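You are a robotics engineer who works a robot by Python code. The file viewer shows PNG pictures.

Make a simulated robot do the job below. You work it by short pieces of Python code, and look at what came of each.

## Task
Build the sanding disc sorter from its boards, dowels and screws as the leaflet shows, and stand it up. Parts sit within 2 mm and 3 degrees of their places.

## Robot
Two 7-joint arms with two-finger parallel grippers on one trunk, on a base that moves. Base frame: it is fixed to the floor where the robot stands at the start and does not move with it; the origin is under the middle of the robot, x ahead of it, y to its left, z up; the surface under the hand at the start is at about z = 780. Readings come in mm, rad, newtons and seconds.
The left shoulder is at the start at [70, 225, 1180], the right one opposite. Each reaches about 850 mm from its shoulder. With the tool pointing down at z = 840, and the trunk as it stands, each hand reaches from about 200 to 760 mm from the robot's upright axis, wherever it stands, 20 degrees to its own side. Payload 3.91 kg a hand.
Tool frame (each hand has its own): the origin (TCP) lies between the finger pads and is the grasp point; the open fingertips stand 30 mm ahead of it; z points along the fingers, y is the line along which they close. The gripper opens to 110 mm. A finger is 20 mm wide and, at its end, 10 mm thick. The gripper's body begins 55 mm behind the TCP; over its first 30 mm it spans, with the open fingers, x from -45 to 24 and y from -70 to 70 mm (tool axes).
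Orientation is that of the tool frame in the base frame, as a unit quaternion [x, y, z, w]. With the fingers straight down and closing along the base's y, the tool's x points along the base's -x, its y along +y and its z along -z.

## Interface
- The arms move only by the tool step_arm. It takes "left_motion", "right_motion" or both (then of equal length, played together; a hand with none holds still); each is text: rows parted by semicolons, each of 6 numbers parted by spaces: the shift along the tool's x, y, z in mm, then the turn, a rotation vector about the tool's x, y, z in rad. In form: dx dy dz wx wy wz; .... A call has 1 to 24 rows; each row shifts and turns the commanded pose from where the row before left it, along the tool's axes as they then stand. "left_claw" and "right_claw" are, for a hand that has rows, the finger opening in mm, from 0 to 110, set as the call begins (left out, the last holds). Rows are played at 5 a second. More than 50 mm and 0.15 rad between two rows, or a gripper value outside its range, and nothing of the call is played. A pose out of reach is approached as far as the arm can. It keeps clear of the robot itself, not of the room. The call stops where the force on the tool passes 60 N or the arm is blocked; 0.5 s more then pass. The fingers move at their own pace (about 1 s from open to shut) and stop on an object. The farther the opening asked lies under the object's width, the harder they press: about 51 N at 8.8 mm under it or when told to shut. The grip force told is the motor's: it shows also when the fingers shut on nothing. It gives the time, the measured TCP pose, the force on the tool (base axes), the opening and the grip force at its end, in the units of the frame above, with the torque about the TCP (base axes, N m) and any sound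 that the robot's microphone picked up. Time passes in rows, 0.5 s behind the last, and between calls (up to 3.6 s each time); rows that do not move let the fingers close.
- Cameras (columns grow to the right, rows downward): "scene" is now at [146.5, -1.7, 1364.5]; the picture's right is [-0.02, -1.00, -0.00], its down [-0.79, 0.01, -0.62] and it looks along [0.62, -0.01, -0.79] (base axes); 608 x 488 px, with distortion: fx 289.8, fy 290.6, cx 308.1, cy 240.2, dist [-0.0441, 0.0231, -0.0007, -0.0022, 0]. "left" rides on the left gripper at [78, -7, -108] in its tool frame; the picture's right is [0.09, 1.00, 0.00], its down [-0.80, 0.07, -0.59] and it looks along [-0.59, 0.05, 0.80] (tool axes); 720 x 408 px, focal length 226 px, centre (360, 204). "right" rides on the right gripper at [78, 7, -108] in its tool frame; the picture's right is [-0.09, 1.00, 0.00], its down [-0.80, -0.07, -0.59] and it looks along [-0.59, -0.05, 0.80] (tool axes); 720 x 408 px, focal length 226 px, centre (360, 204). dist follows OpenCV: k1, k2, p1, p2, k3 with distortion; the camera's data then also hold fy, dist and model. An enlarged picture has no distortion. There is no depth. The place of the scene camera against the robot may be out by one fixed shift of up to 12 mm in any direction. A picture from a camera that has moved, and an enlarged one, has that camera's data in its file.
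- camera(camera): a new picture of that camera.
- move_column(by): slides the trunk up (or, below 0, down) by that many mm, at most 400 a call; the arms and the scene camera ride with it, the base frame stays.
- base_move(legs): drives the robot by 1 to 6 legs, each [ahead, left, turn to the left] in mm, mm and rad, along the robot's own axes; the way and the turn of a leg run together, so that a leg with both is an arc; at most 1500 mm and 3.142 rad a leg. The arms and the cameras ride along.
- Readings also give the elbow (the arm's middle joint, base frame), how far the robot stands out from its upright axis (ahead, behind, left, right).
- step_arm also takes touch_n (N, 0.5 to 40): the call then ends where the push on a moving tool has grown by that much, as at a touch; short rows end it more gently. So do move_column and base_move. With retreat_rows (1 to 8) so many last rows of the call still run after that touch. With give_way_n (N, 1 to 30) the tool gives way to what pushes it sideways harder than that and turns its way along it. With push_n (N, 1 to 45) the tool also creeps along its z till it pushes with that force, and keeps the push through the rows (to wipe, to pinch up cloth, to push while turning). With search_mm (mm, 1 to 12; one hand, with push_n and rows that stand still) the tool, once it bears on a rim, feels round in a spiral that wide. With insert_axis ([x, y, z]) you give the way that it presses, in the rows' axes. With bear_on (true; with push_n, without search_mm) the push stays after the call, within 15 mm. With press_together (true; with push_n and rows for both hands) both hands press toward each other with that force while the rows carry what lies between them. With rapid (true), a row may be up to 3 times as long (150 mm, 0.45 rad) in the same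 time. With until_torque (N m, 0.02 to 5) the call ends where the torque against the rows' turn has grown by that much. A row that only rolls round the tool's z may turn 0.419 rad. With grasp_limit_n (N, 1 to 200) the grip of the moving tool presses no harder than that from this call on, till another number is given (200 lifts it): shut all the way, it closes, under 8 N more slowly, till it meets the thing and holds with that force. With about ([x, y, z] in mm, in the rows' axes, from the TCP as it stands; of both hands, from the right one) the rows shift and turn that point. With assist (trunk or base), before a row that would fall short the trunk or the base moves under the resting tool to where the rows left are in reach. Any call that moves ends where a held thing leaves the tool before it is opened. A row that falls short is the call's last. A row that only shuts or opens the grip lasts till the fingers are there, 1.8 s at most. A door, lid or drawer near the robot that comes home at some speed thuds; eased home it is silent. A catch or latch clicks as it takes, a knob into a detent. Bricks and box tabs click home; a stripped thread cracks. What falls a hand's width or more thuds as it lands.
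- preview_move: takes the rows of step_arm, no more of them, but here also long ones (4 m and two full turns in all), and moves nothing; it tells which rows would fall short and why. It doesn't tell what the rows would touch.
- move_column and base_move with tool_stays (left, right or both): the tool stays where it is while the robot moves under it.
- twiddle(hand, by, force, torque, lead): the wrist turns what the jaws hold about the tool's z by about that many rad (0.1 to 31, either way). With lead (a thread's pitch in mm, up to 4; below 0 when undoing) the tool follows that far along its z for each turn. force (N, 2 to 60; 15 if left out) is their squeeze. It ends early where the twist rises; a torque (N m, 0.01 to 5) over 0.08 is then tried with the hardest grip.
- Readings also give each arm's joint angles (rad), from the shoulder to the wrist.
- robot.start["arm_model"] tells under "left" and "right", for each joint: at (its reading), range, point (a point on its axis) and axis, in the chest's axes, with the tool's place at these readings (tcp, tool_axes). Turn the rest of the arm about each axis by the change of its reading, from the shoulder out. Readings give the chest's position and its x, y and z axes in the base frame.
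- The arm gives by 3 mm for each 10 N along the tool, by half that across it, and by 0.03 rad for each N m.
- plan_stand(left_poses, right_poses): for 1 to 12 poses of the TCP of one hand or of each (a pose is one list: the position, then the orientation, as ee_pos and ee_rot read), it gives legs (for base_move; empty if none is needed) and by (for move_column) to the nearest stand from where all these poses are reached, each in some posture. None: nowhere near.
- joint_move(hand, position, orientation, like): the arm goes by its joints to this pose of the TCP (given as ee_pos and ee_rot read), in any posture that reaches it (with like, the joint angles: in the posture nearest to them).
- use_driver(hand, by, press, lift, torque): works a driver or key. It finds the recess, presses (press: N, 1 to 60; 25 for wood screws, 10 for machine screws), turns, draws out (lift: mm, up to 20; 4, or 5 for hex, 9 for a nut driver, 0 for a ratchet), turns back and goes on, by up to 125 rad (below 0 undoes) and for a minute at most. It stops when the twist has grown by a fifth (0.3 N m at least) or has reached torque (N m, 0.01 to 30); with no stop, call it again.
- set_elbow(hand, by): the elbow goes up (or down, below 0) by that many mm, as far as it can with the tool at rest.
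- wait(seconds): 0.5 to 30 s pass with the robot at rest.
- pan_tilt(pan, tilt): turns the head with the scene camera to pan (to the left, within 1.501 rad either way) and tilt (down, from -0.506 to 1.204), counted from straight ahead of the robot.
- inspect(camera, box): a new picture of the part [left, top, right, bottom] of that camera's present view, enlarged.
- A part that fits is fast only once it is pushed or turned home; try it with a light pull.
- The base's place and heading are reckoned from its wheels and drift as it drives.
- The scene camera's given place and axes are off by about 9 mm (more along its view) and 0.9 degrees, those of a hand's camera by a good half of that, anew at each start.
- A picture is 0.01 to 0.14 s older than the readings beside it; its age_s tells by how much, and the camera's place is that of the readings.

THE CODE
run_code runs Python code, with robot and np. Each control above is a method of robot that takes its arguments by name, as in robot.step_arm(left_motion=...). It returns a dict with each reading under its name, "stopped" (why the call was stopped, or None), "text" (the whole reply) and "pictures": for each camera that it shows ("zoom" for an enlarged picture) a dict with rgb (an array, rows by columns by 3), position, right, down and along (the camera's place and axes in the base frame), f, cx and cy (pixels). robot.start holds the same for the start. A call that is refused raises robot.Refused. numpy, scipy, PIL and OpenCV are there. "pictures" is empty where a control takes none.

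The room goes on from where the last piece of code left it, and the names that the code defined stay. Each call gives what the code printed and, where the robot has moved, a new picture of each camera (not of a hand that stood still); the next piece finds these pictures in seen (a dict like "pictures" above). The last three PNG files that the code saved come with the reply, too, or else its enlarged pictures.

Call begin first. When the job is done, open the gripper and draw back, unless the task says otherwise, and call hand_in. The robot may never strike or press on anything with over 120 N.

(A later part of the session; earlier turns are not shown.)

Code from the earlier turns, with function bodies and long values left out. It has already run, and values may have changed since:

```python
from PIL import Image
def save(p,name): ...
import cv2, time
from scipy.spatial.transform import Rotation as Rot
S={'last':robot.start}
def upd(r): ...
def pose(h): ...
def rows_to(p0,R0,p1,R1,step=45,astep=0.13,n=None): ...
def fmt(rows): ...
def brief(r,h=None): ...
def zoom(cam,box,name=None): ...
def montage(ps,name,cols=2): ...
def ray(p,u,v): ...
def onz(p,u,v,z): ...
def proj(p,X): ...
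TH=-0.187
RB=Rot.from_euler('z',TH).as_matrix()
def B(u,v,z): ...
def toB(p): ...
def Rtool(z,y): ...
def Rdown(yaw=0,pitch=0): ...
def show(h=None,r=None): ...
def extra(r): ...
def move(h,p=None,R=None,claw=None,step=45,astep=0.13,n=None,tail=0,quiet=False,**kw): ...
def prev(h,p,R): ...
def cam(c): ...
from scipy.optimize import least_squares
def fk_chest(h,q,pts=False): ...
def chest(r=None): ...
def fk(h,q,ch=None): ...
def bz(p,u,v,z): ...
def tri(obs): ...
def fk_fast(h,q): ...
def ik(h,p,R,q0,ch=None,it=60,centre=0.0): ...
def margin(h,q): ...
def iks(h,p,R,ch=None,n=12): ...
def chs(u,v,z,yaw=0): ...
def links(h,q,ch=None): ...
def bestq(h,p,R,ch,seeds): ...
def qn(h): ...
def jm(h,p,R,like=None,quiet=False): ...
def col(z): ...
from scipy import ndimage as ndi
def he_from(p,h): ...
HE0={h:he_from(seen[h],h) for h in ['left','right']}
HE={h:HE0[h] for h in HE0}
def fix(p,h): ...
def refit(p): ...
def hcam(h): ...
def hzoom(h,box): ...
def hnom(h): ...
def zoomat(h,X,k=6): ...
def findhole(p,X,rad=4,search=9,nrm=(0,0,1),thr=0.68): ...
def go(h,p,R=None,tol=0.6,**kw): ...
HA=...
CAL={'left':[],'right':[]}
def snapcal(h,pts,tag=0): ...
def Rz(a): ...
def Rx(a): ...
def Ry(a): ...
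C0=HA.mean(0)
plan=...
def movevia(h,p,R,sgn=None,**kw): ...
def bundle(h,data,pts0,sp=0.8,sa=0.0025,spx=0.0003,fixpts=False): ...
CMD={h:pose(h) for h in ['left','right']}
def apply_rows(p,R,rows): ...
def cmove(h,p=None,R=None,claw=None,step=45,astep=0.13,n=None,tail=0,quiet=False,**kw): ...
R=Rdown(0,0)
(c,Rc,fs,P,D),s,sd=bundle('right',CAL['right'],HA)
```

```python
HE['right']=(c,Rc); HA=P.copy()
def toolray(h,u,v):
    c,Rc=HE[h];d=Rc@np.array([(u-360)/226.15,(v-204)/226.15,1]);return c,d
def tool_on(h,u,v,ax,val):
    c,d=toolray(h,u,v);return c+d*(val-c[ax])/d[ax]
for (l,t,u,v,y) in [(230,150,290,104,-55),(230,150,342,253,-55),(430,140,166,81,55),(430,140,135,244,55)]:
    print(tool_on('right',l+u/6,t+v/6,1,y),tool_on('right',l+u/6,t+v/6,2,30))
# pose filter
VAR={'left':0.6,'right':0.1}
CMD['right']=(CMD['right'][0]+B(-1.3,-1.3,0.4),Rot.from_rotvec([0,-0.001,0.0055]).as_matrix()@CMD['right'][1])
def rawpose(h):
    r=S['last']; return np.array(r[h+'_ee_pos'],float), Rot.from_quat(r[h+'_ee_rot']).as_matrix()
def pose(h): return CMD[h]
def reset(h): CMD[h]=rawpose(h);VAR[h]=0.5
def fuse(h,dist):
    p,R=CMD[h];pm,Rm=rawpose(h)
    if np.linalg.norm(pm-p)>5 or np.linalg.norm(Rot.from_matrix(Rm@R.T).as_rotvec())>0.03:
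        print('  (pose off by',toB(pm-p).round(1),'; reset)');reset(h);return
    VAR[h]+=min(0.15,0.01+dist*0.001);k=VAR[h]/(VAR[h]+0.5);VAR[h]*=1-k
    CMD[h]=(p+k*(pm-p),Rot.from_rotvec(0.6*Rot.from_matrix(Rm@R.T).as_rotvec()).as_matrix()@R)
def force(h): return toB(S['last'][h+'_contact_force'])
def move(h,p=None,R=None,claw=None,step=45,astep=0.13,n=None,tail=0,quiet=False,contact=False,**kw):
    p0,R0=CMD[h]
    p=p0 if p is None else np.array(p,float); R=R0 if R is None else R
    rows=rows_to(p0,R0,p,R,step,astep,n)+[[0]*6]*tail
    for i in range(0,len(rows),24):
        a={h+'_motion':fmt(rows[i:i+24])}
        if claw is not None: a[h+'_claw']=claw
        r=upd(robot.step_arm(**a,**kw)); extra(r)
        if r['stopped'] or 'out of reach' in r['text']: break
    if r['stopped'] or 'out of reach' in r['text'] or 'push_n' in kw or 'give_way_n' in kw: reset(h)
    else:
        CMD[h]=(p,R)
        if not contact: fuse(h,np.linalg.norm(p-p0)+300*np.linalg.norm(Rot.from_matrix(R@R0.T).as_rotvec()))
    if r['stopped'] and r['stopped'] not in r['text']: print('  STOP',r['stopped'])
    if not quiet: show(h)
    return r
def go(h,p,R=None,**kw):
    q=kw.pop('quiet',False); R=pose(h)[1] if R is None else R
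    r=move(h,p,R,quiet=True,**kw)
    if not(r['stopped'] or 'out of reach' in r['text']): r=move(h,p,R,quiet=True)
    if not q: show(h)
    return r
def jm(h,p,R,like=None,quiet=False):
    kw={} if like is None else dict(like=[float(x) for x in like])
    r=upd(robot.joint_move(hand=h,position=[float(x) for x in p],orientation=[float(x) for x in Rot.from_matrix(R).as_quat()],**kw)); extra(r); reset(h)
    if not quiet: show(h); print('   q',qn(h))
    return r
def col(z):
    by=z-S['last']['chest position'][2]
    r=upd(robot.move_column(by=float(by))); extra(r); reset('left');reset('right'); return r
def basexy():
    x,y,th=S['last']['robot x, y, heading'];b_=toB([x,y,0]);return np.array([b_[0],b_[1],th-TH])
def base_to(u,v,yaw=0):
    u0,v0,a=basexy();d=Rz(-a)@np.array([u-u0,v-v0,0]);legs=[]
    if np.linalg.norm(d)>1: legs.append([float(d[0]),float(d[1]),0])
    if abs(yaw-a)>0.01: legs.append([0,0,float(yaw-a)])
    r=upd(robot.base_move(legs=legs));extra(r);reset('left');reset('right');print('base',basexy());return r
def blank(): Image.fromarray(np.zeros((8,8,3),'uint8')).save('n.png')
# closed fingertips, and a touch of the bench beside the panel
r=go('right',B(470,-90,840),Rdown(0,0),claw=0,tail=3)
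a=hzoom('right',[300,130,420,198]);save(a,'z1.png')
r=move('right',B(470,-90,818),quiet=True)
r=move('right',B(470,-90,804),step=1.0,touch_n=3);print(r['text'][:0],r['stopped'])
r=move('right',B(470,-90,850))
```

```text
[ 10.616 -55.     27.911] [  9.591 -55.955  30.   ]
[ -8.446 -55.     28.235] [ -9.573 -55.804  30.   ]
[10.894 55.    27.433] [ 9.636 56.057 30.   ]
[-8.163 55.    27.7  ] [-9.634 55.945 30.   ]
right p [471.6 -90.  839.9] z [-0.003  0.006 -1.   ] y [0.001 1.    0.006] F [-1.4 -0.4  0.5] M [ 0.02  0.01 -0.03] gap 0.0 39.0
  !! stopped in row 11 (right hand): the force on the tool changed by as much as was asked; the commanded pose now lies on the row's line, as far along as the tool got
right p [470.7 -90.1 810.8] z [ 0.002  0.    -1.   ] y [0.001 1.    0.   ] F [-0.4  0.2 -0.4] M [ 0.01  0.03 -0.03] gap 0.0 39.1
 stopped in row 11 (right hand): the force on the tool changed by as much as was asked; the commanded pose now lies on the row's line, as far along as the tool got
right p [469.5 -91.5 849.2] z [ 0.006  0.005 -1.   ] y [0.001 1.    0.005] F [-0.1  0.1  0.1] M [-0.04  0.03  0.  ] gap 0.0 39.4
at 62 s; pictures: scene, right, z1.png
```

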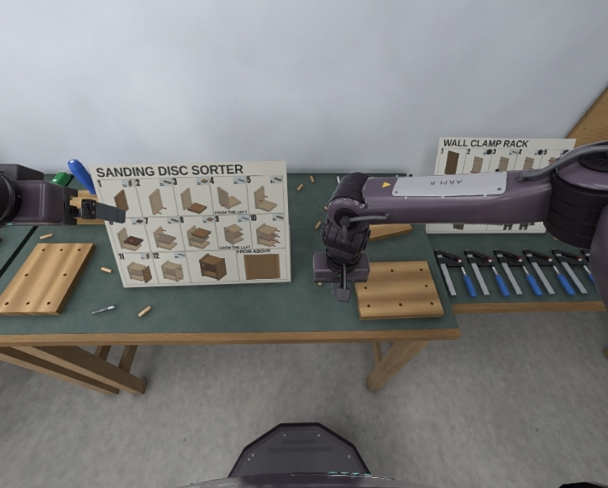

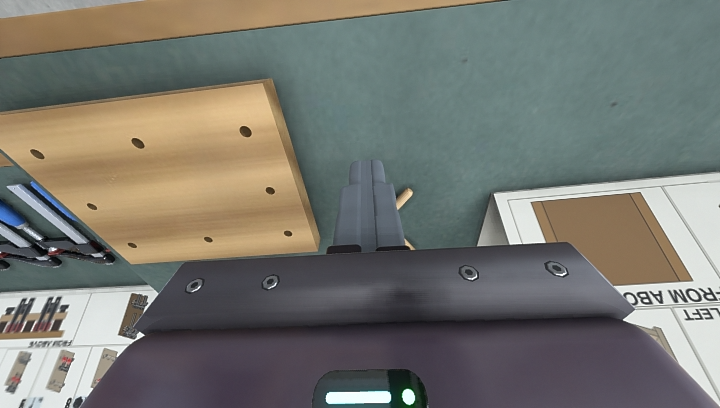

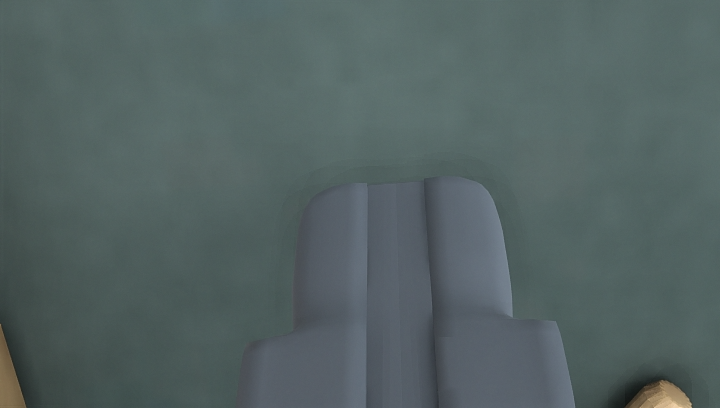

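```python
def roll(h,ang,claw=None,**kw):
    n=int(np.ceil(abs(ang)/0.4));rows=[[0,0,0,0,0,ang/n]]*n
    a={h+'_motion':fmt(rows)}
    if claw is not None: a[h+'_claw']=claw
    r=upd(robot.step_arm(**a,**kw));extra(r)
    if r['stopped'] or 'out of reach' in r['text']: reset(h)
    else: CMD[h]=apply_rows(*CMD[h],rows);fuse(h,100)
    return r
def findrod(p,X,kind='dowel',search=30,zc=None):
    "rod lying on the bench near X"
    zc=X[2] if zc is None else zc
    im=cv2.GaussianBlur(p['rgb'].astype('float32'),(0,0),0.8)
    ratio=(im[...,0]-im[...,1])/(im[...,0]+im[...,1]+12)
    bg=np.median(ratio[ratio<0.0]) if (ratio<0).any() else -0.1
    m=ratio>(bg+0.085 if kind=='dowel' else bg*0.5)
    m=ndi.binary_opening(ndi.binary_closing(m,iterations=2),iterations=1)
    lab,n=ndi.label(m);best=None
    for i in range(1,n+1):
        mm=ndi.binary_fill_holes(lab==i)
        if mm.sum()<100 or mm[:3].any() or mm[-3:].any() or mm[:,:3].any() or mm[:,-3:].any(): continue
        cs,_=cv2.findContours(mm.astype('uint8'),cv2.RETR_EXTERNAL,cv2.CHAIN_APPROX_NONE);c_=cs[0][:,0]+0.5
        d=np.array(p['along'])+np.outer((c_[:,0]-p['cx'])/p['f'],p['right'])+np.outer((c_[:,1]-p['cy'])/p['f'],p['down'])
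        Q=p['position']+d*((zc-p['position'][2])/d[:,2])[:,None]
        M=cv2.moments((Q[:,:2]-X[:2]).astype('float32'))
        if abs(M['m00'])<1: continue
        cen=np.array([M['m10'],M['m01']])/M['m00']+X[:2];an=0.5*np.arctan2(2*M['mu11'],M['mu20']-M['mu02'])
        a=np.array([np.cos(an),np.sin(an)]);nn=np.array([-a[1],a[0]])
        # direction from the two long sides
        for _ in range(2):
            s_=(Q[:,:2]-cen)@a;t_=(Q[:,:2]-cen)@nn;L=np.ptp(s_);sl=[]
            for sg in (1,-1):
                k=(np.abs(s_)<L*0.3)&(t_*sg>0)
                if k.sum()>4: sl.append(np.polyfit(s_[k],t_[k],1)[0])
            if sl: an+=np.arctan(np.mean(sl))
            a=np.array([np.cos(an),np.sin(an)]);nn=np.array([-a[1],a[0]])
        s_=(Q[:,:2]-cen)@a;t_=(Q[:,:2]-cen)@nn;L=np.ptp(s_);k=np.abs(s_)<L*0.3
        if k.sum()<4: continue
        Wd=np.ptp(t_[k]);cen=cen+a*(s_.max()+s_.min())/2+nn*(t_[k].max()+t_[k].min())/2
        dd=np.linalg.norm(cen-X[:2]);ok=(24<L<50 and 5<Wd<15) if kind=='dowel' else (40<L<70 and 4<Wd<16)
        if ok and dd<search and (best is None or dd<best['dd']):
            s_=(Q[:,:2]-cen)@a;t_=(Q[:,:2]-cen)@nn
            wa=np.ptp(t_[s_>L/2-5]);wb=np.ptp(t_[s_<-L/2+5])
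            yaw=(an-TH+np.pi/2)%np.pi-np.pi/2
            if np.cos(yaw+TH-an)<0: wa,wb=wb,wa
            best=dict(X=np.r_[cen,zc],yaw=yaw,L=L,W=Wd,dd=dd,wends=(wa,wb),cont=c_)
    return best
def rodstr(d): return None if d is None else 'at %s yaw %.3f L %.1f W %.1f ends %.1f/%.1f'%(toB(d['X']).round(1),d['yaw'],d['L'],d['W'],*d['wends'])
def Rtop(yaw,pit=np.pi/4): return Rdown(yaw,pit)@Rz(np.pi)
move('right',B(470,-130,920),Rdown(0.3,0.3),claw=40,quiet=True); print(qn('right'))
roll('right',-np.pi); print(qn('right'))
go('right',B(530,-85,880),Rtop(0.5)); print(qn('right'))
ims=[]
for X in [B(583,-50,784),B(522,-58,784)]:
    p=zoomat('right',X,5);d=findrod(p,X);print(rodstr(d));ims.append(p)
montage(ims,'m1.png')
```

```text
[ 1.682  0.695 -2.023  1.95  -1.    -0.293  2.463]
[ 1.838  0.623 -2.218  1.97  -0.873 -0.227 -0.607]
right p [530.  -85.5 880.6] z [ 0.62   0.34  -0.707] y [ 0.477 -0.879 -0.004] F [-0.5  0.7  0.9] M [ 0.02 -0.01 -0.05] gap 39.7 0.0
[ 1.501  0.735 -2.192  1.868 -0.15  -0.567 -1.318]
at [580.8 -53.7 784. ] yaw 0.598 L 32.0 W 8.4 ends 8.3/8.3
at [520.5 -63.3 784. ] yaw -0.654 L 30.8 W 8.4 ends 8.4/8.3
at 67 s; pictures: scene, right, m1.png
```

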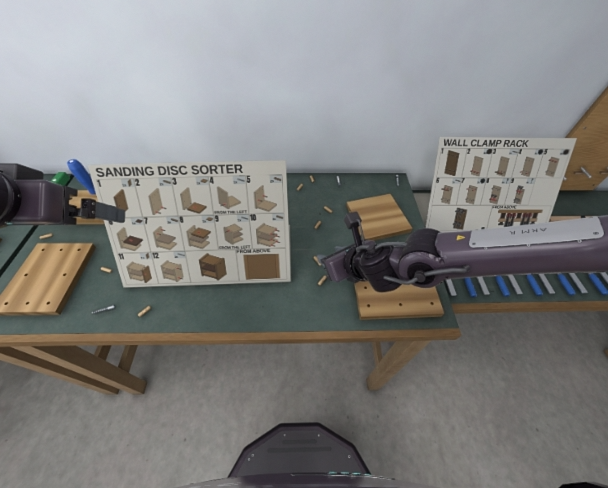

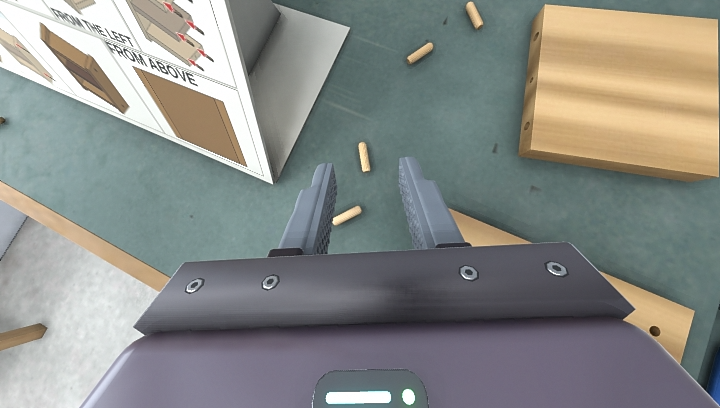

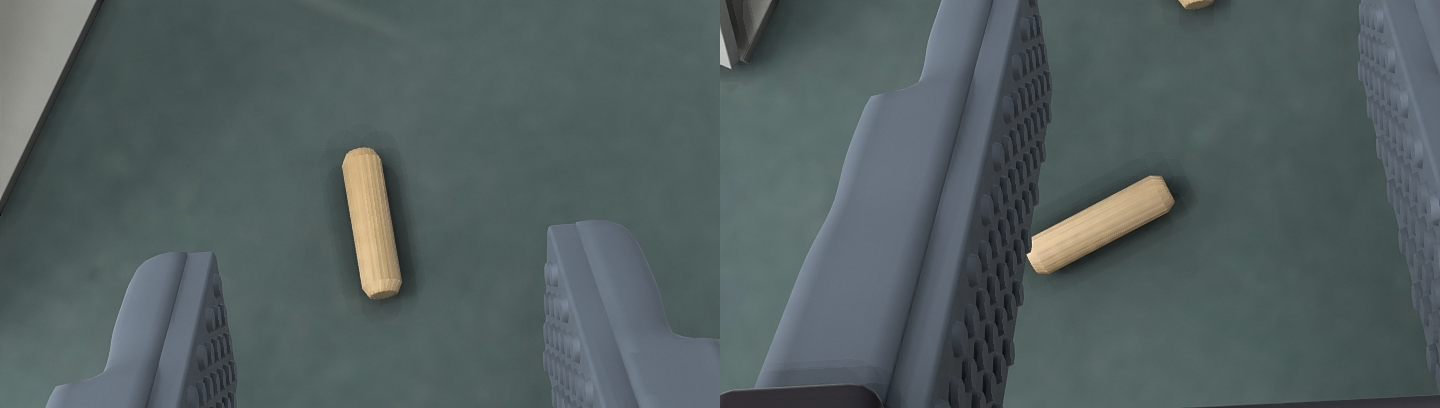

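```python
S45=np.sqrt(0.5)
def hdir(yaw): return RB@np.array([np.cos(yaw),np.sin(yaw),0])
UP=np.array([0,0,1.])
def grip(h,w,n=1,**kw):
    r=upd(robot.step_arm(**{h+'_motion':fmt([[0]*6]*n),h+'_claw':w},**kw));extra(r)
    if r['stopped']: reset(h)
    return r
def touch(h,d,dist,f=2.5,step=1.0,**kw):
    "move along the unit vector d (base) until touch"
    p0=pose(h)[0]; n=int(min(24,max(2,np.ceil(dist/step))))
    rows=rows_to(p0,pose(h)[1],p0+d*dist,pose(h)[1],n=n)
    r=upd(robot.step_arm(**{h+'_motion':fmt(rows)},touch_n=f,**kw))
    if r['stopped']:
        if 'as much as was asked' not in r['stopped']: extra(r)
        pm,Rm=rawpose(h);CMD[h]=(p0+d*((pm-p0)@d),CMD[h][1]);VAR[h]=0.4
    else: extra(r);CMD[h]=(p0+d*dist,CMD[h][1])
    return r
HELD={}
def pick45(h,X,yaw,back=9.0,L=30,zb=780,rad=4,kind='dowel',open_=26):
    "tilted pick of a lying rod; the pad corner goes `back` mm behind its middle"
    R=Rtop(yaw);a=hdir(yaw)
    tcp=lambda X,hgt: np.r_[X[:2],zb]-a*(back+20*S45)+UP*(40*S45+hgt)
    go(h,tcp(X,30),R,claw=open_,quiet=True)
    p=zoomat(h,X,6);d=findrod(p,X,kind,search=10)
    print('near look',rodstr(d))
    if d is not None:
        dy=(d['yaw']-yaw+np.pi/2)%np.pi-np.pi/2;yaw+=dy;X=d['X'];R=Rtop(yaw);a=hdir(yaw)
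    move(h,tcp(X,5),R,quiet=True)
    r=touch(h,-UP,9,f=2.0,step=0.6)
    print('touch at corner height',(pose(h)[0][2]-40*S45-zb).round(1),bool(r['stopped']),force(h))
    p1=hzoom(h,[305,115,425,183])
    grip(h,0,3);print('gap',S['last'][h+'_finger_gap'],S['last'][h+'_finger_force'],force(h))
    p2=hzoom(h,[305,115,425,183])
    move(h,pose(h)[0]+UP*40,step=10,quiet=True)
    p3=hzoom(h,[305,115,425,183]);print('gap',S['last'][h+'_finger_gap'])
    return p,p1,p2,p3
ims=pick45('right',B(580.8,-53.7,784),0.598)
montage(ims,'m1.png')
```

```text
near look at [581.7 -53.6 784. ] yaw 0.597 L 31.3 W 8.2 ends 8.2/8.2
touch at corner height -0.5 True [0.473 0.191 0.5  ]
gap 6.1 50.7 [ 0.725 -0.066 -0.5  ]
gap 6.1
at 75 s; pictures: scene, right, m1.png
```

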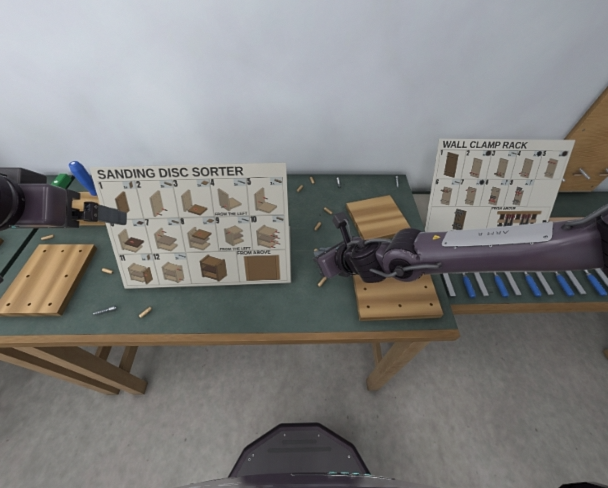

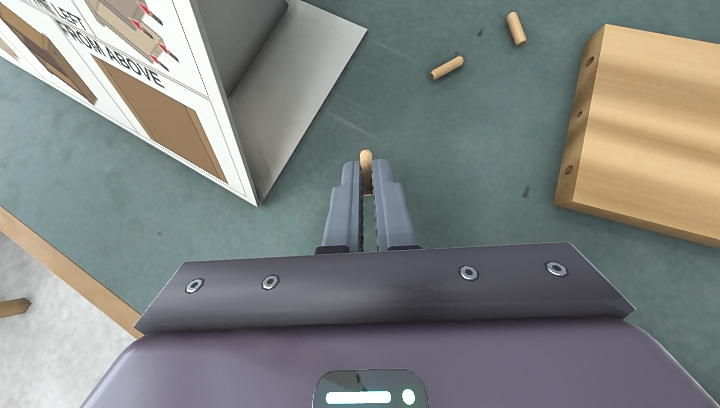

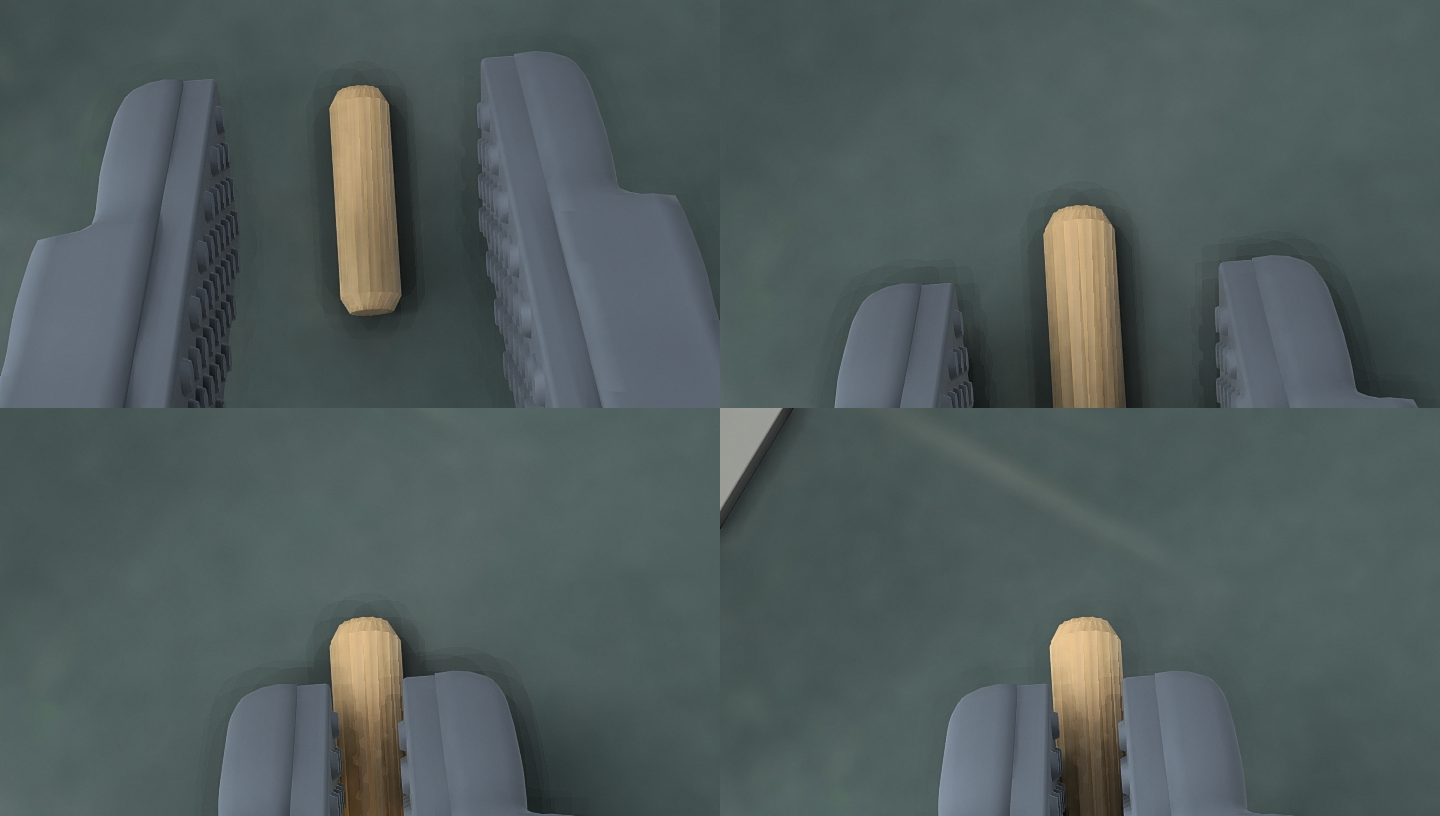

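```python
DTIP=np.array([-7.17+24*S45,0,27.17+24*S45]); DAX=np.array([S45,0,S45])
def locate(h,pts,k=4,search=6,rad=4,nrm=(0,0,1),groups=None,verbose=True,dz_sd=0.7):
    "find the holes pts in the hand camera; fit shift + yaw; returns moved pts"
    pn=hnom(h);uv=proj(pn,pts);dep=(pts-pn['position'])@pn['along']
    todo=[i for i in range(len(pts)) if dep[i]>30 and 12<uv[i,0]<708 and 8<uv[i,1]<235];obs={};ims=[]
    while todo:
        i=todo[0];w=720/k;hh=408/k
        near=[j for j in todo if abs(uv[j,0]-uv[i,0])<w-50 and abs(uv[j,1]-uv[i,1])<hh-44]
        while np.ptp(uv[near,0])>w-50 or np.ptp(uv[near,1])>hh-44: near.pop()
        cc=(uv[near].min(0)+uv[near].max(0))/2
        l=int(np.clip(cc[0]-w/2,0,720-w));t=int(np.clip(cc[1]-hh/2,0,408-hh));p=hzoom(h,[l,t,l+w,t+hh]);ims.append(p)
        for j in near:
            d=findhole(p,pts[j],rad=rad,search=search,nrm=nrm);todo.remove(j)
            if d and d['res']<0.15: obs[j]=(p,d)
    if not obs: print('  no hole found');return None,obs,ims
    cen=pts[list(obs)].mean(0)
    mv=lambda x:(pts-cen)@Rz(x[3]).T+cen+x[:3]
    def res(x):
        Q=mv(x);return np.concatenate([(proj(p,Q[j])[0]-d['uv'])/p['f']/0.0008 for j,(p,d) in obs.items()]+[[x[2]/dz_sd,x[3]/0.05]])
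    s=least_squares(res,np.zeros(4))
    if verbose: print('  holes',list(obs),'shift',toB(s.x[:3]).round(2),'yaw %.4f'%s.x[3],'rms %.2f'%np.sqrt(np.mean(s.fun**2)),'r',[round(float(d['r']),2) for p,d in obs.values()])
    return mv(s.x),obs,ims
move('right',B(520,-150,890),Rtop(0.5),quiet=True)
roll('right',np.pi)
R=Rdown(0.5,np.pi/4)
go('right',HA[0]+UP*25-R@DTIP,R);print(qn('right'))
Q,obs,ims=locate('right',HA)
ps=seen['scene'];uv=proj(ps,HA[0]+UP*30)[0]
a=zoom('scene',[uv[0]-50,uv[1]-40,uv[0]+50,uv[1]+40])
montage(ims[:3]+[a],'m1.png')
```

```text
right p [ 515.7 -180.3  861.6] z [ 0.621  0.339 -0.707] y [-0.481  0.877 -0.002] F [0.1 0.1 0.7] M [-0.06 -0.02 -0.02] gap 6.1 51.1
[ 0.908  1.094 -1.573  1.874 -0.188 -0.424  1.342]
  holes [0, 1, 2, 3] shift [0.42 0.3  0.  ] yaw -0.0010 rms 0.15 r [3.91, 3.86, 3.88, 3.64]
at 79 s; pictures: scene, right, m1.png
```

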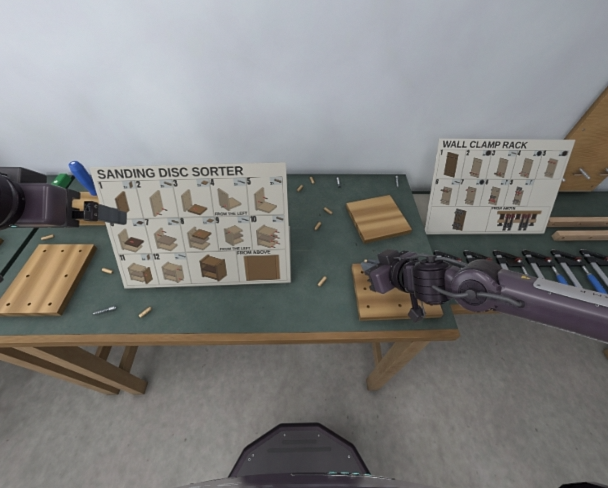

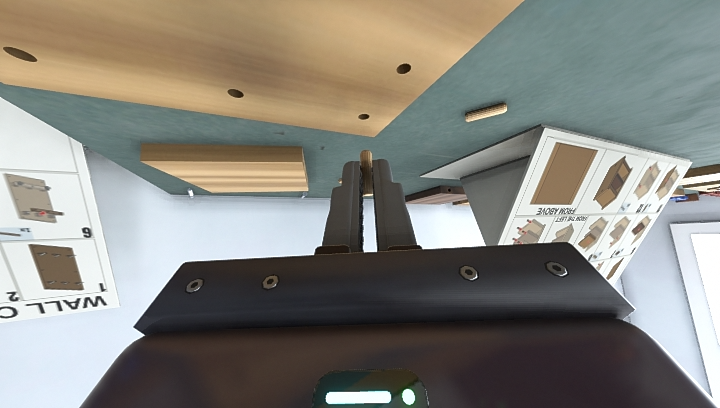

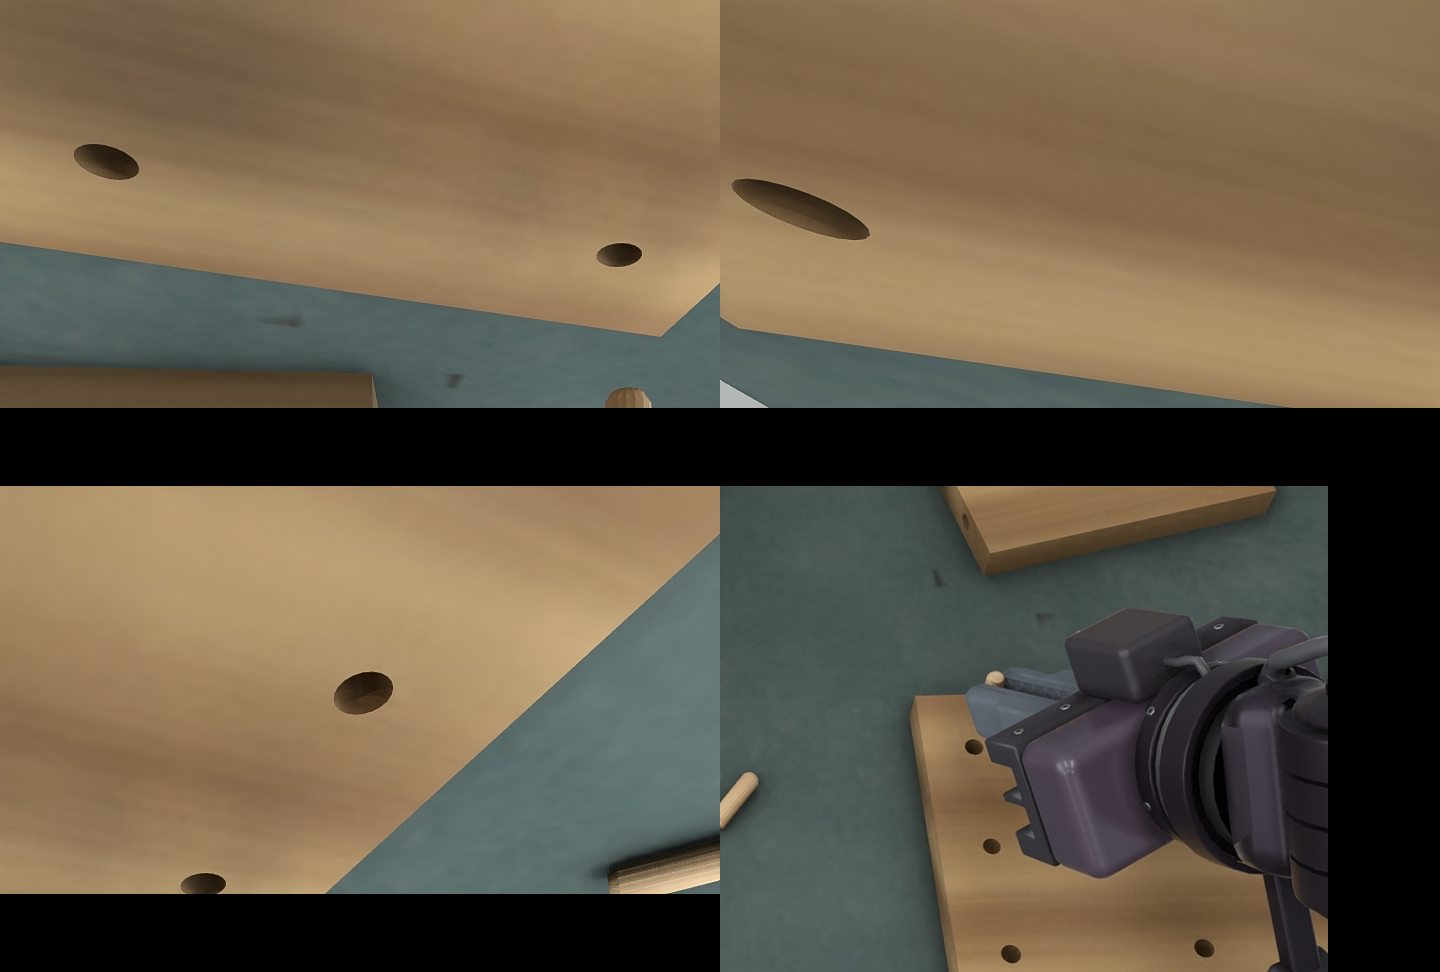

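```python
def tip(h,T): p,R=pose(h);return p+R@T
H=Q[0]
move('right',H+UP*3-R@DTIP,R,step=10,quiet=True)
p1=hzoom('right',[305,115,425,183])
for k in range(9):
    r=move('right',pose('right')[0]-UP*1.2,contact=True,quiet=True,tail=1)
    F=force('right');print(round(tip('right',DTIP)[2]-H[2],1),'meas',round((rawpose('right')[0]+R@DTIP)[2]-H[2],1),F.round(1))
    if F[2]>9 or np.hypot(*F[:2])>5: break
p2=hzoom('right',[305,115,425,183])
montage([p1,p2],'m1.png')
```

```text
1.8 meas 2.1 [ 0.6 -1.2  0.3]
0.6 meas 1.3 [-0.2 -0.2  0.3]
-0.6 meas -0.5 [-0.6  0.3 -0.1]
-1.8 meas -2.2 [0.5 0.9 0.7]
-3.0 meas -2.9 [ 0.6 -0.3  0.4]
-4.2 meas -2.9 [-0.3 -1.5  2.6]
-5.4 meas -3.4 [ 1.  -0.9  3.3]
-6.6 meas -3.6 [ 0.3 -1.4  4.4]
-7.8 meas -3.9 [-1.7 -1.8  4.6]
at 85 s; pictures: scene, right, m1.png
```

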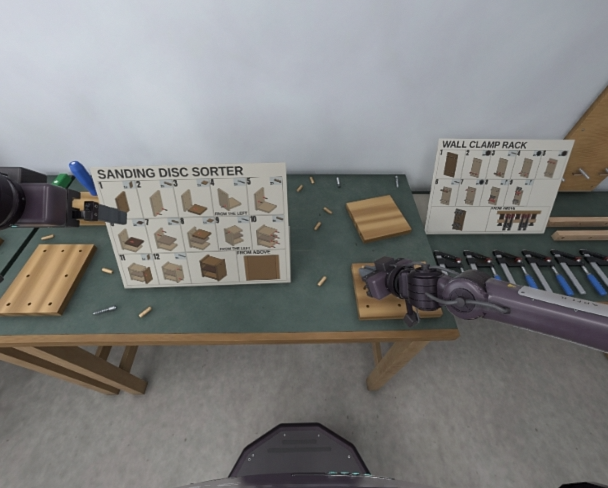

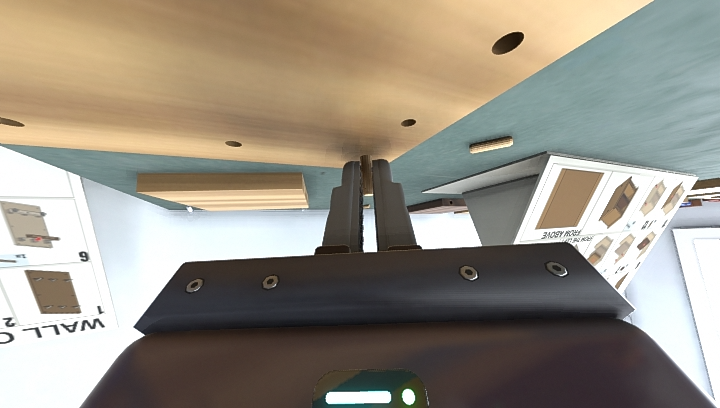

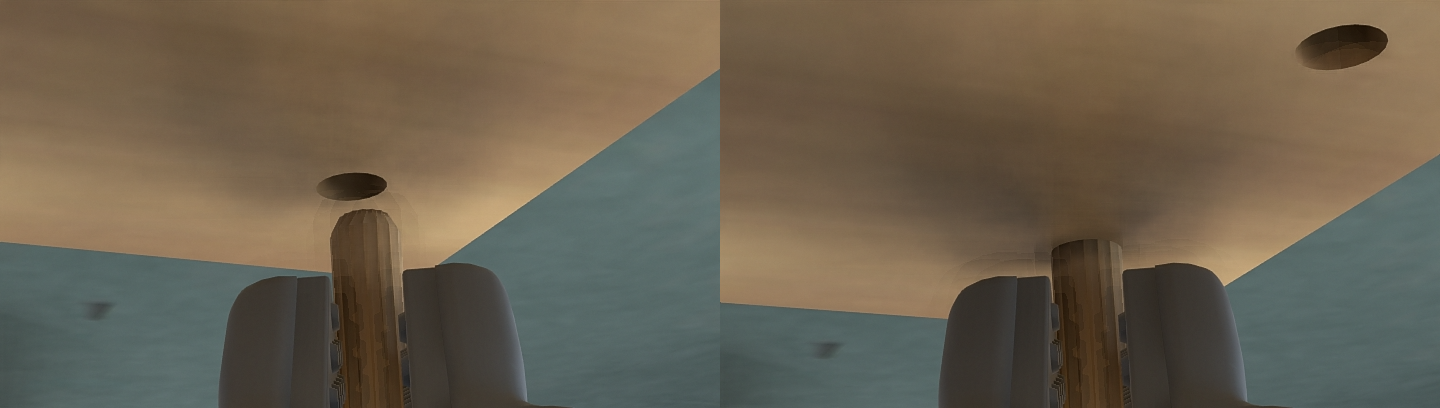

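```python
r=upd(robot.step_arm(right_motion=fmt([[0]*6]*6),push_n=15,insert_axis=[float(x) for x in DAX]));extra(r);reset('right');show('right')
print(round(tip('right',DTIP)[2]-H[2],1))
p1=hzoom('right',[305,135,425,203]);save(p1,'z1.png')
```

```text
right p [ 516.  -178.7  827.9] z [ 0.628  0.341 -0.7  ] y [-0.476  0.879  0.001] F [-3.3 -2.  14.7] M [ 0.12 -0.16 -0.01] gap 6.1 50.9
-7.9
at 87 s; pictures: scene, right, z1.png
```

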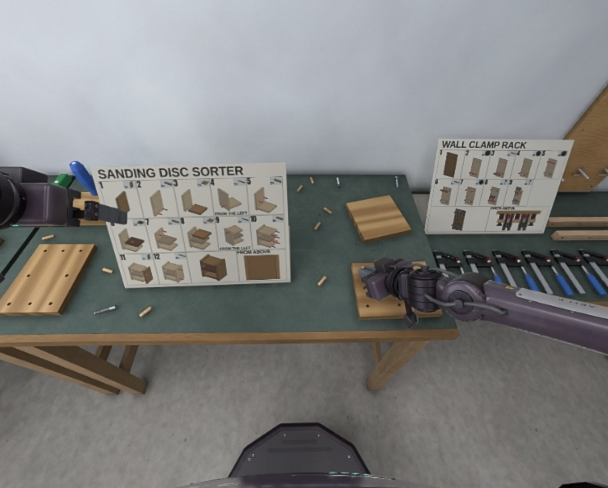

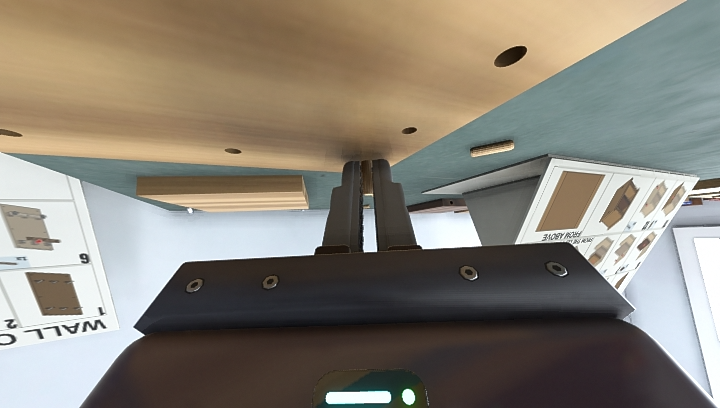

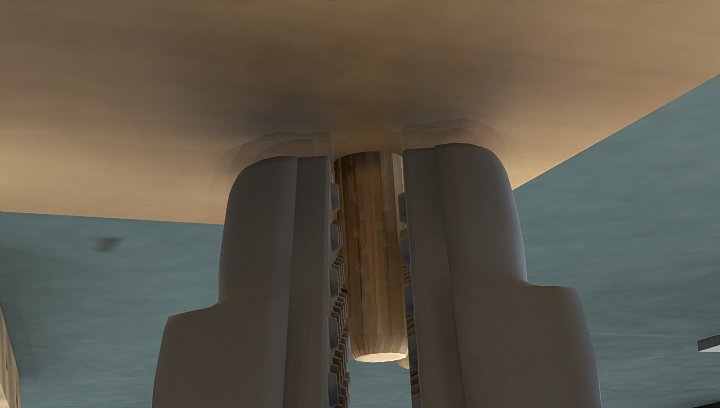

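```python
r=upd(robot.wait(seconds=0.5));show('right')
for k in range(6):
    if force('right')[2]<2.5: break
    move('right',pose('right')[0]+UP*2,contact=True,quiet=True,tail=1);show('right')
reset('right')
grip('right',24,2);show('right')
move('right',pose('right')[0]+UP*25,step=10);reset('right')
p1=hzoom('right',[305,100,425,168]);save(p1,'z1.png')
```

```text
right p [ 516.2 -178.5  828. ] z [ 0.628  0.345 -0.697] y [-0.479  0.878  0.003] F [-3.8 -4.3 14.5] M [ 0.08 -0.18 -0.06] gap 6.1 51.1
right p [ 516.3 -178.5  828. ] z [ 0.631  0.343 -0.696] y [-0.475  0.88   0.002] F [-3.  -2.9 12.1] M [ 0.07 -0.15  0.02] gap 6.1 51.5
right p [ 516.4 -178.5  828.1] z [ 0.627  0.343 -0.699] y [-0.476  0.879  0.005] F [-1.2 -1.7  7.3] M [ 0.08 -0.19 -0.03] gap 6.1 51.5
right p [ 516.4 -178.5  828.2] z [ 0.626  0.343 -0.7  ] y [-0.476  0.879  0.005] F [ 0.5 -1.5  3.5] M [ 0.05 -0.15 -0.03] gap 6.1 50.7
right p [ 516.5 -178.4  828.3] z [ 0.622  0.34  -0.705] y [-0.476  0.88   0.004] F [-1.  -1.4 -0.8] M [-0.01 -0.12  0.01] gap 6.1 50.9
right p [ 517.  -176.7  828.7] z [ 0.622  0.342 -0.705] y [-0.476  0.879  0.006] F [ 0.1 -0.8 -0.9] M [-0.    0.01 -0.02] gap 24.0 0.0
right p [ 517.  -177.9  853.3] z [ 0.622  0.34  -0.705] y [-0.476  0.88   0.004] F [0.3 0.2 0.2] M [0.01 0.02 0.01] gap 24.0 0.0
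at 91 s; pictures: scene, right, z1.png
```

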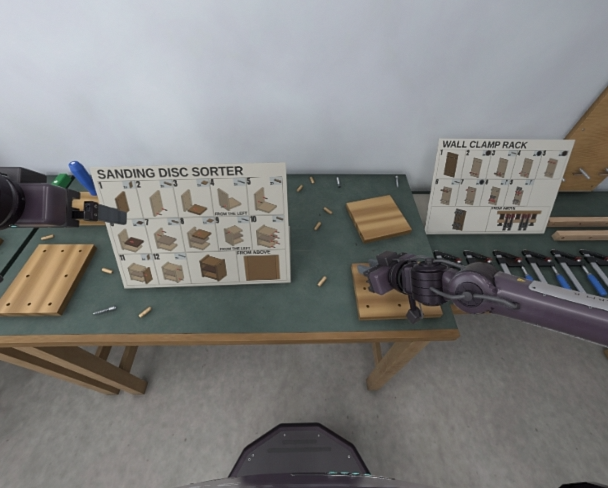

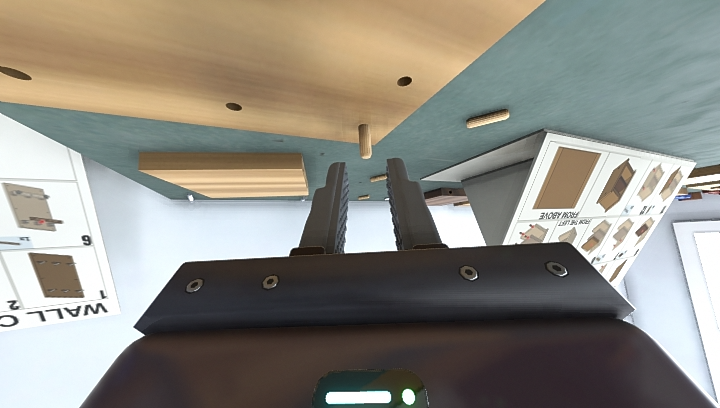

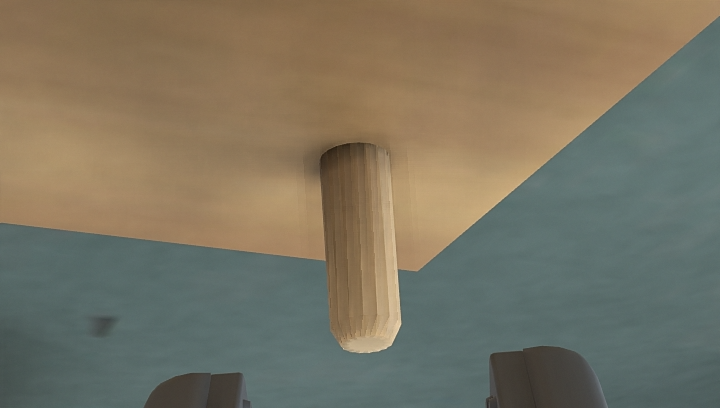

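```python
def relax(h,d=UP,fmax=2.0,n=8):
    for k in range(n):
        f=np.array(S['last'][h+'_contact_force'])@d
        if f<fmax: break
        move(h,pose(h)[0]+d*min(12,max(1.0,f*0.4)),contact=True,quiet=True,tail=1)
    reset(h)
def push(h,f,n=5,axis=None,**kw):
    if axis is not None: kw['insert_axis']=[float(x) for x in axis]
    r=upd(robot.step_arm(**{h+'_motion':fmt([[0]*6]*n)},push_n=f,**kw));extra(r);reset(h);return r
R=Rdown(0.3,0)
move('right',pose('right')[0]+UP*25,quiet=True)
go('right',HA[0]+UP*(30+45),R,claw=0)
Q,obs,ims=locate('right',HA[1:])
sh=(Q-HA[1:]).mean(0) if Q is not None else 0
H=HA[0]+sh
move('right',H+UP*(30+27),R,quiet=True)
r=touch('right',-UP,10,f=2.5);print('top at',pose('right')[0][2]-30-H[2])
for f in [10,20,30,40]:
    push('right',f,6);print(f,'height',round(rawpose('right')[0][2]-30-H[2],1),force('right').round(1))
move('right',pose('right')[0]+UP*50,contact=True,step=12,tail=1);reset('right')
p1=zoomat('right',H+UP*10);save(p1,'z1.png')
```

```text
right p [ 539.7 -166.   872.9] z [ 0.001 -0.006 -1.   ] y [-0.3    0.954 -0.006] F [-0.7  0.3 -0.1] M [-0.03  0.    0.01] gap 0.0 39.0
  holes [0, 1, 2, 3] shift [-0.13  0.03 -0.3 ] yaw -0.0031 rms 0.17 r [3.92, 3.92, 3.63, 3.6]
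top at 21.961541453597988
10 height 21.5 [-2.1 -0.6  7.9]
20 height 20.0 [-2.9 -2.6 20. ]
30 height 17.5 [-5.1 -3.2 29.4]
40 height 17.5 [-6.6 -4.5 39.9]
right p [ 538.2 -166.9  878. ] z [ 0.001  0.002 -1.   ] y [-0.291  0.957  0.002] F [-0.4  0.4 -0.6] M [ 0.   -0.02 -0.01] gap 0.0 38.8
at 104 s; pictures: scene, right, z1.png
```

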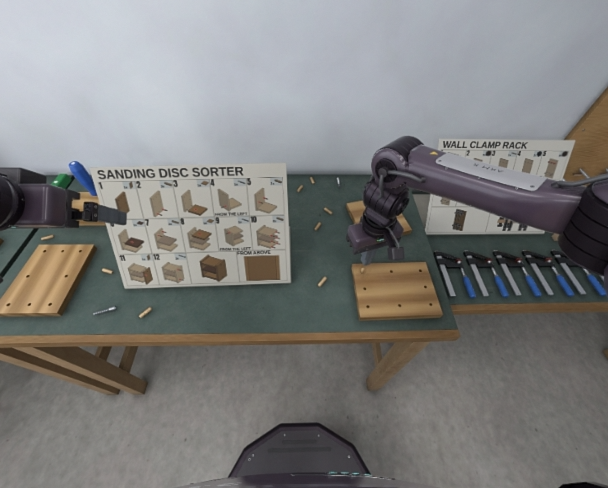

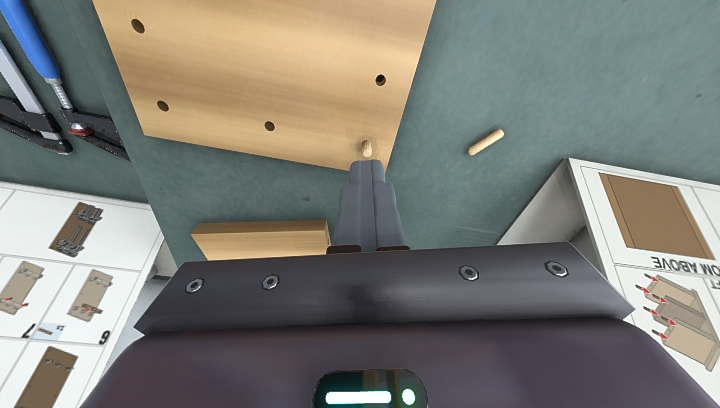

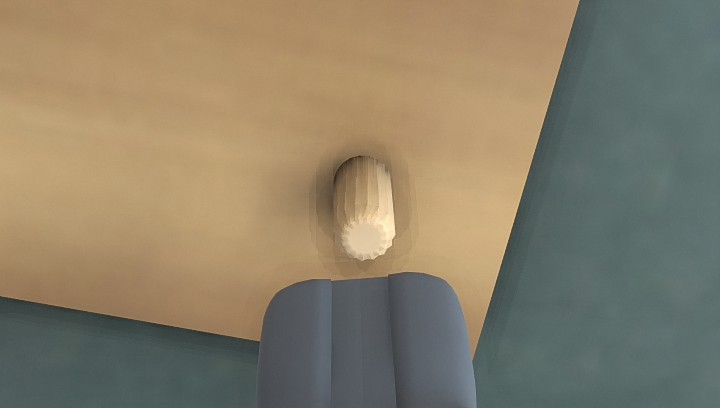

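```python
p=hcam('right');print('leaflet corner',bz(p,567,158,780))
def boxpts(lo,hi,s=18):
    g=[np.linspace(l,h_,max(2,int((h_-l)/s)+1)) for l,h_ in zip(lo,hi)];P=np.array(np.meshgrid(*g)).reshape(3,-1).T
    return P[((P==lo)|(P==hi)).any(1)]
def handpts(gap=30):
    w=gap/2
    return np.r_[boxpts((-10,w,-55),(10,w+14,30)),boxpts((-10,-w-14,-55),(10,-w,30)),boxpts((-45,-70,-85),(24,70,-55)),boxpts((-58,-25,-125),(-20,25,-70)),boxpts((-32,-65,-125),(32,65,-85)),boxpts((30,-22,-135),(100,22,-92))]
def sd_box(P,lo,hi):
    q=np.maximum(np.array(lo)-P,P-np.array(hi));return np.linalg.norm(np.maximum(q,0),axis=1)+np.minimum(q.max(1),0)
def sd_leaf(P):
    u,v,z=(P-OFF).T;n=np.array([-275,150])/313.2
    d=np.c_[(u-514)*n[0]+(z-780)*n[1],u-712,z-1058,22-v,v-470]
    return np.linalg.norm(np.maximum(d,0),axis=1)+np.minimum(d.max(1),0)
OFF=np.zeros(3)
OBST={'wall':((985,-2000,0),(1100,2000,2500)),'bench':((383,-380,740),(960,1500,780)),'bench2':((490,-1500,690),(980,-385,745)),'leaf2':((700,-800,720),(930,-400,1000)),'block':((715,510,780),(795,710,850)),'drivers':((725,560,850),(800,690,990))}
def clear(h,p,R,q=None,ch=None,gap=30,skip=()):
    P=(p+handpts(gap)@R.T)@RB;out={}
    A=None
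    if q is not None:
        L=links(h,q,ch);fl=toB(p-R[:,2]*150)
        segs=[(L[0],L[1],62),(L[1],L[2],55),(L[2],L[3],50),(L[3],fl,45)]
        A=np.concatenate([np.linspace(a,b_,10) for a,b_,_ in segs]);rad=np.repeat([s_[2] for s_ in segs],10)
    for n in ['leaf']+list(OBST):
        if n in skip: continue
        f=sd_leaf if n=='leaf' else (lambda X:sd_box(X-OFF,*OBST[n]))
        d=f(P if n!='bench' else P[np.linalg.norm(P-toB(p),axis=1)>56]).min()
        if A is not None: d=min(d,(f(A)-rad).min())
        if d<60: out[n]=int(d)
    return out
def check(h,p,R,q0=None,ch=None,gap=30):
    q,e=ik(h,p,R,qn(h) if q0 is None else q0,ch,centre=0.1)
    print('  check',toB(p).round(),'err %.3f'%e,'margin %.2f'%margin(h,q),q.round(2),clear(h,p,R,q,ch,gap));return q
def tcp45(X,yaw,hgt=0,back=9): return np.r_[X[:2],780]-hdir(yaw)*(back+20*S45)+UP*(40*S45+hgt)
X6=B(520.5,-63.3,784)
q0=qn('right').copy();q0[6]-=np.pi
q=check('right',tcp45(X6,-0.654,30),Rtop(-0.654),q0);q=check('right',tcp45(X6,-0.654,0),Rtop(-0.654),q)
print(prev('right',tcp45(X6,-0.654,30),Rdown(-0.654,np.pi/4)@Rz(-2.0)))
```

```text
leaflet corner [519.5  23.2 780. ]
  check [502. -49. 838.] err 0.000 margin 0.00 [ 1.35 -0.13 -2.14  1.25 -1.47 -0.71  0.69] {'leaf': 43}
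  check [502. -49. 808.] err 0.000 margin 0.00 [ 1.12 -0.04 -1.88  1.12 -1.46 -1.02  0.48] {'leaf': 28, 'bench': 35}
every row is in reach
at 104 s; pictures: scene
```

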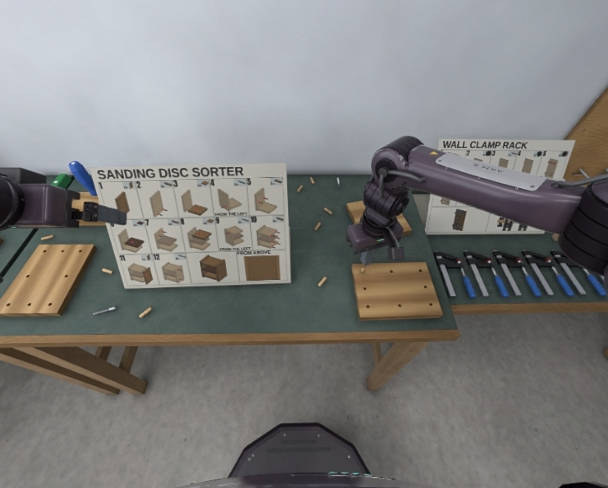

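```python
def yaw_of(h):
    R=RB.T@pose(h)[1];return np.arctan2(-R[0,1],R[1,1])
def turn_to(h,p,yaw,pit=0,claw=None):
    "tool-down move to a yaw, the way that the wrist allows"
    y0=yaw_of(h);d=(yaw-y0+np.pi)%(2*np.pi)-np.pi;sg=-1 if h=='right' else 1
    q7=qn(h)[6]+sg*d
    if abs(q7)>2.9 and abs(qn(h)[6]+sg*(d-np.sign(d)*2*np.pi))<abs(q7): d-=np.sign(d)*2*np.pi
    if abs(d)>1.0: roll(h,-d)
    return go(h,p,Rdown(yaw,pit),claw=claw,quiet=True)
def pickV(h,X,yaw,kind='dowel',open_=26,pit=0,look=True,hi=60,lim=None):
    turn_to(h,np.r_[X[:2],810+hi]-hdir(yaw)*10,yaw,pit,claw=max(open_,50 if look else 0))
    p=None
    if look:
        p=zoomat(h,X,5);d=findrod(p,X,kind,search=18);print('  look',rodstr(d))
        if d is None: save(p,'z1.png');raise Exception('rod not seen')
        yaw+=(d['yaw']-yaw+np.pi/2)%np.pi-np.pi/2;X=d['X']
    R=Rdown(yaw,pit);P=np.r_[X[:2],780]-R@np.array([0,0,30.])+UP*10*abs(np.sin(pit))
    go(h,P+UP*25,R,claw=open_,quiet=True);move(h,P+UP*5,R,quiet=True)
    r=touch(h,-UP,9,f=2.0,step=0.6);z=pose(h)[0][2]-P[2]
    grip(h,0,2,**({} if lim is None else dict(grasp_limit_n=lim)))
    move(h,pose(h)[0]+UP*hi,step=15,quiet=True)
    print('  touch %.1f'%z,bool(r['stopped']),'gap',S['last'][h+'_finger_gap'])
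    return yaw,p
def layV(h,X,yaw,pit=0,hi=50,open_=20):
    R=Rdown(yaw,pit);P=np.r_[X[:2],780]-R@np.array([0,0,30.])+UP*10*abs(np.sin(pit))
    turn_to(h,P+UP*hi,yaw,pit);move(h,P+UP*5,R,quiet=True)
    r=touch(h,-UP,9,f=2.0,step=0.6);print('  laid, touch %.1f'%(pose(h)[0][2]-P[2]),bool(r['stopped']),'gap',S['last'][h+'_finger_gap'])
    grip(h,open_,3);move(h,pose(h)[0]+UP*hi,step=15,quiet=True)
move('right',B(520,-80,890),quiet=True)
print(qn('right'),yaw_of('right'))
yaw,p=pickV('right',X6,-0.654+np.pi)
print(qn('right'))
layV('right',B(540,-65,784),0.5+np.pi)
X=B(540,-65,784);p2=zoomat('right',X,5);print(rodstr(findrod(p2,X)))
montage([p,p2],'m1.png')
```

```text
[ 1.44   0.344 -1.759  1.328 -1.311 -0.066  2.264] 0.2938055522600703
  look at [520.8 -63.5 784. ] yaw -0.658 L 32.6 W 8.3 ends 8.2/8.0
  touch -0.5 True gap 6.0
[ 1.655  0.185 -2.187  1.347 -0.991  0.202  0.279]
  laid, touch 1.2 True gap 6.0
at [538.8 -65.6 784. ] yaw 0.498 L 32.4 W 8.4 ends 8.3/8.1
at 124 s; pictures: scene, right, m1.png
```

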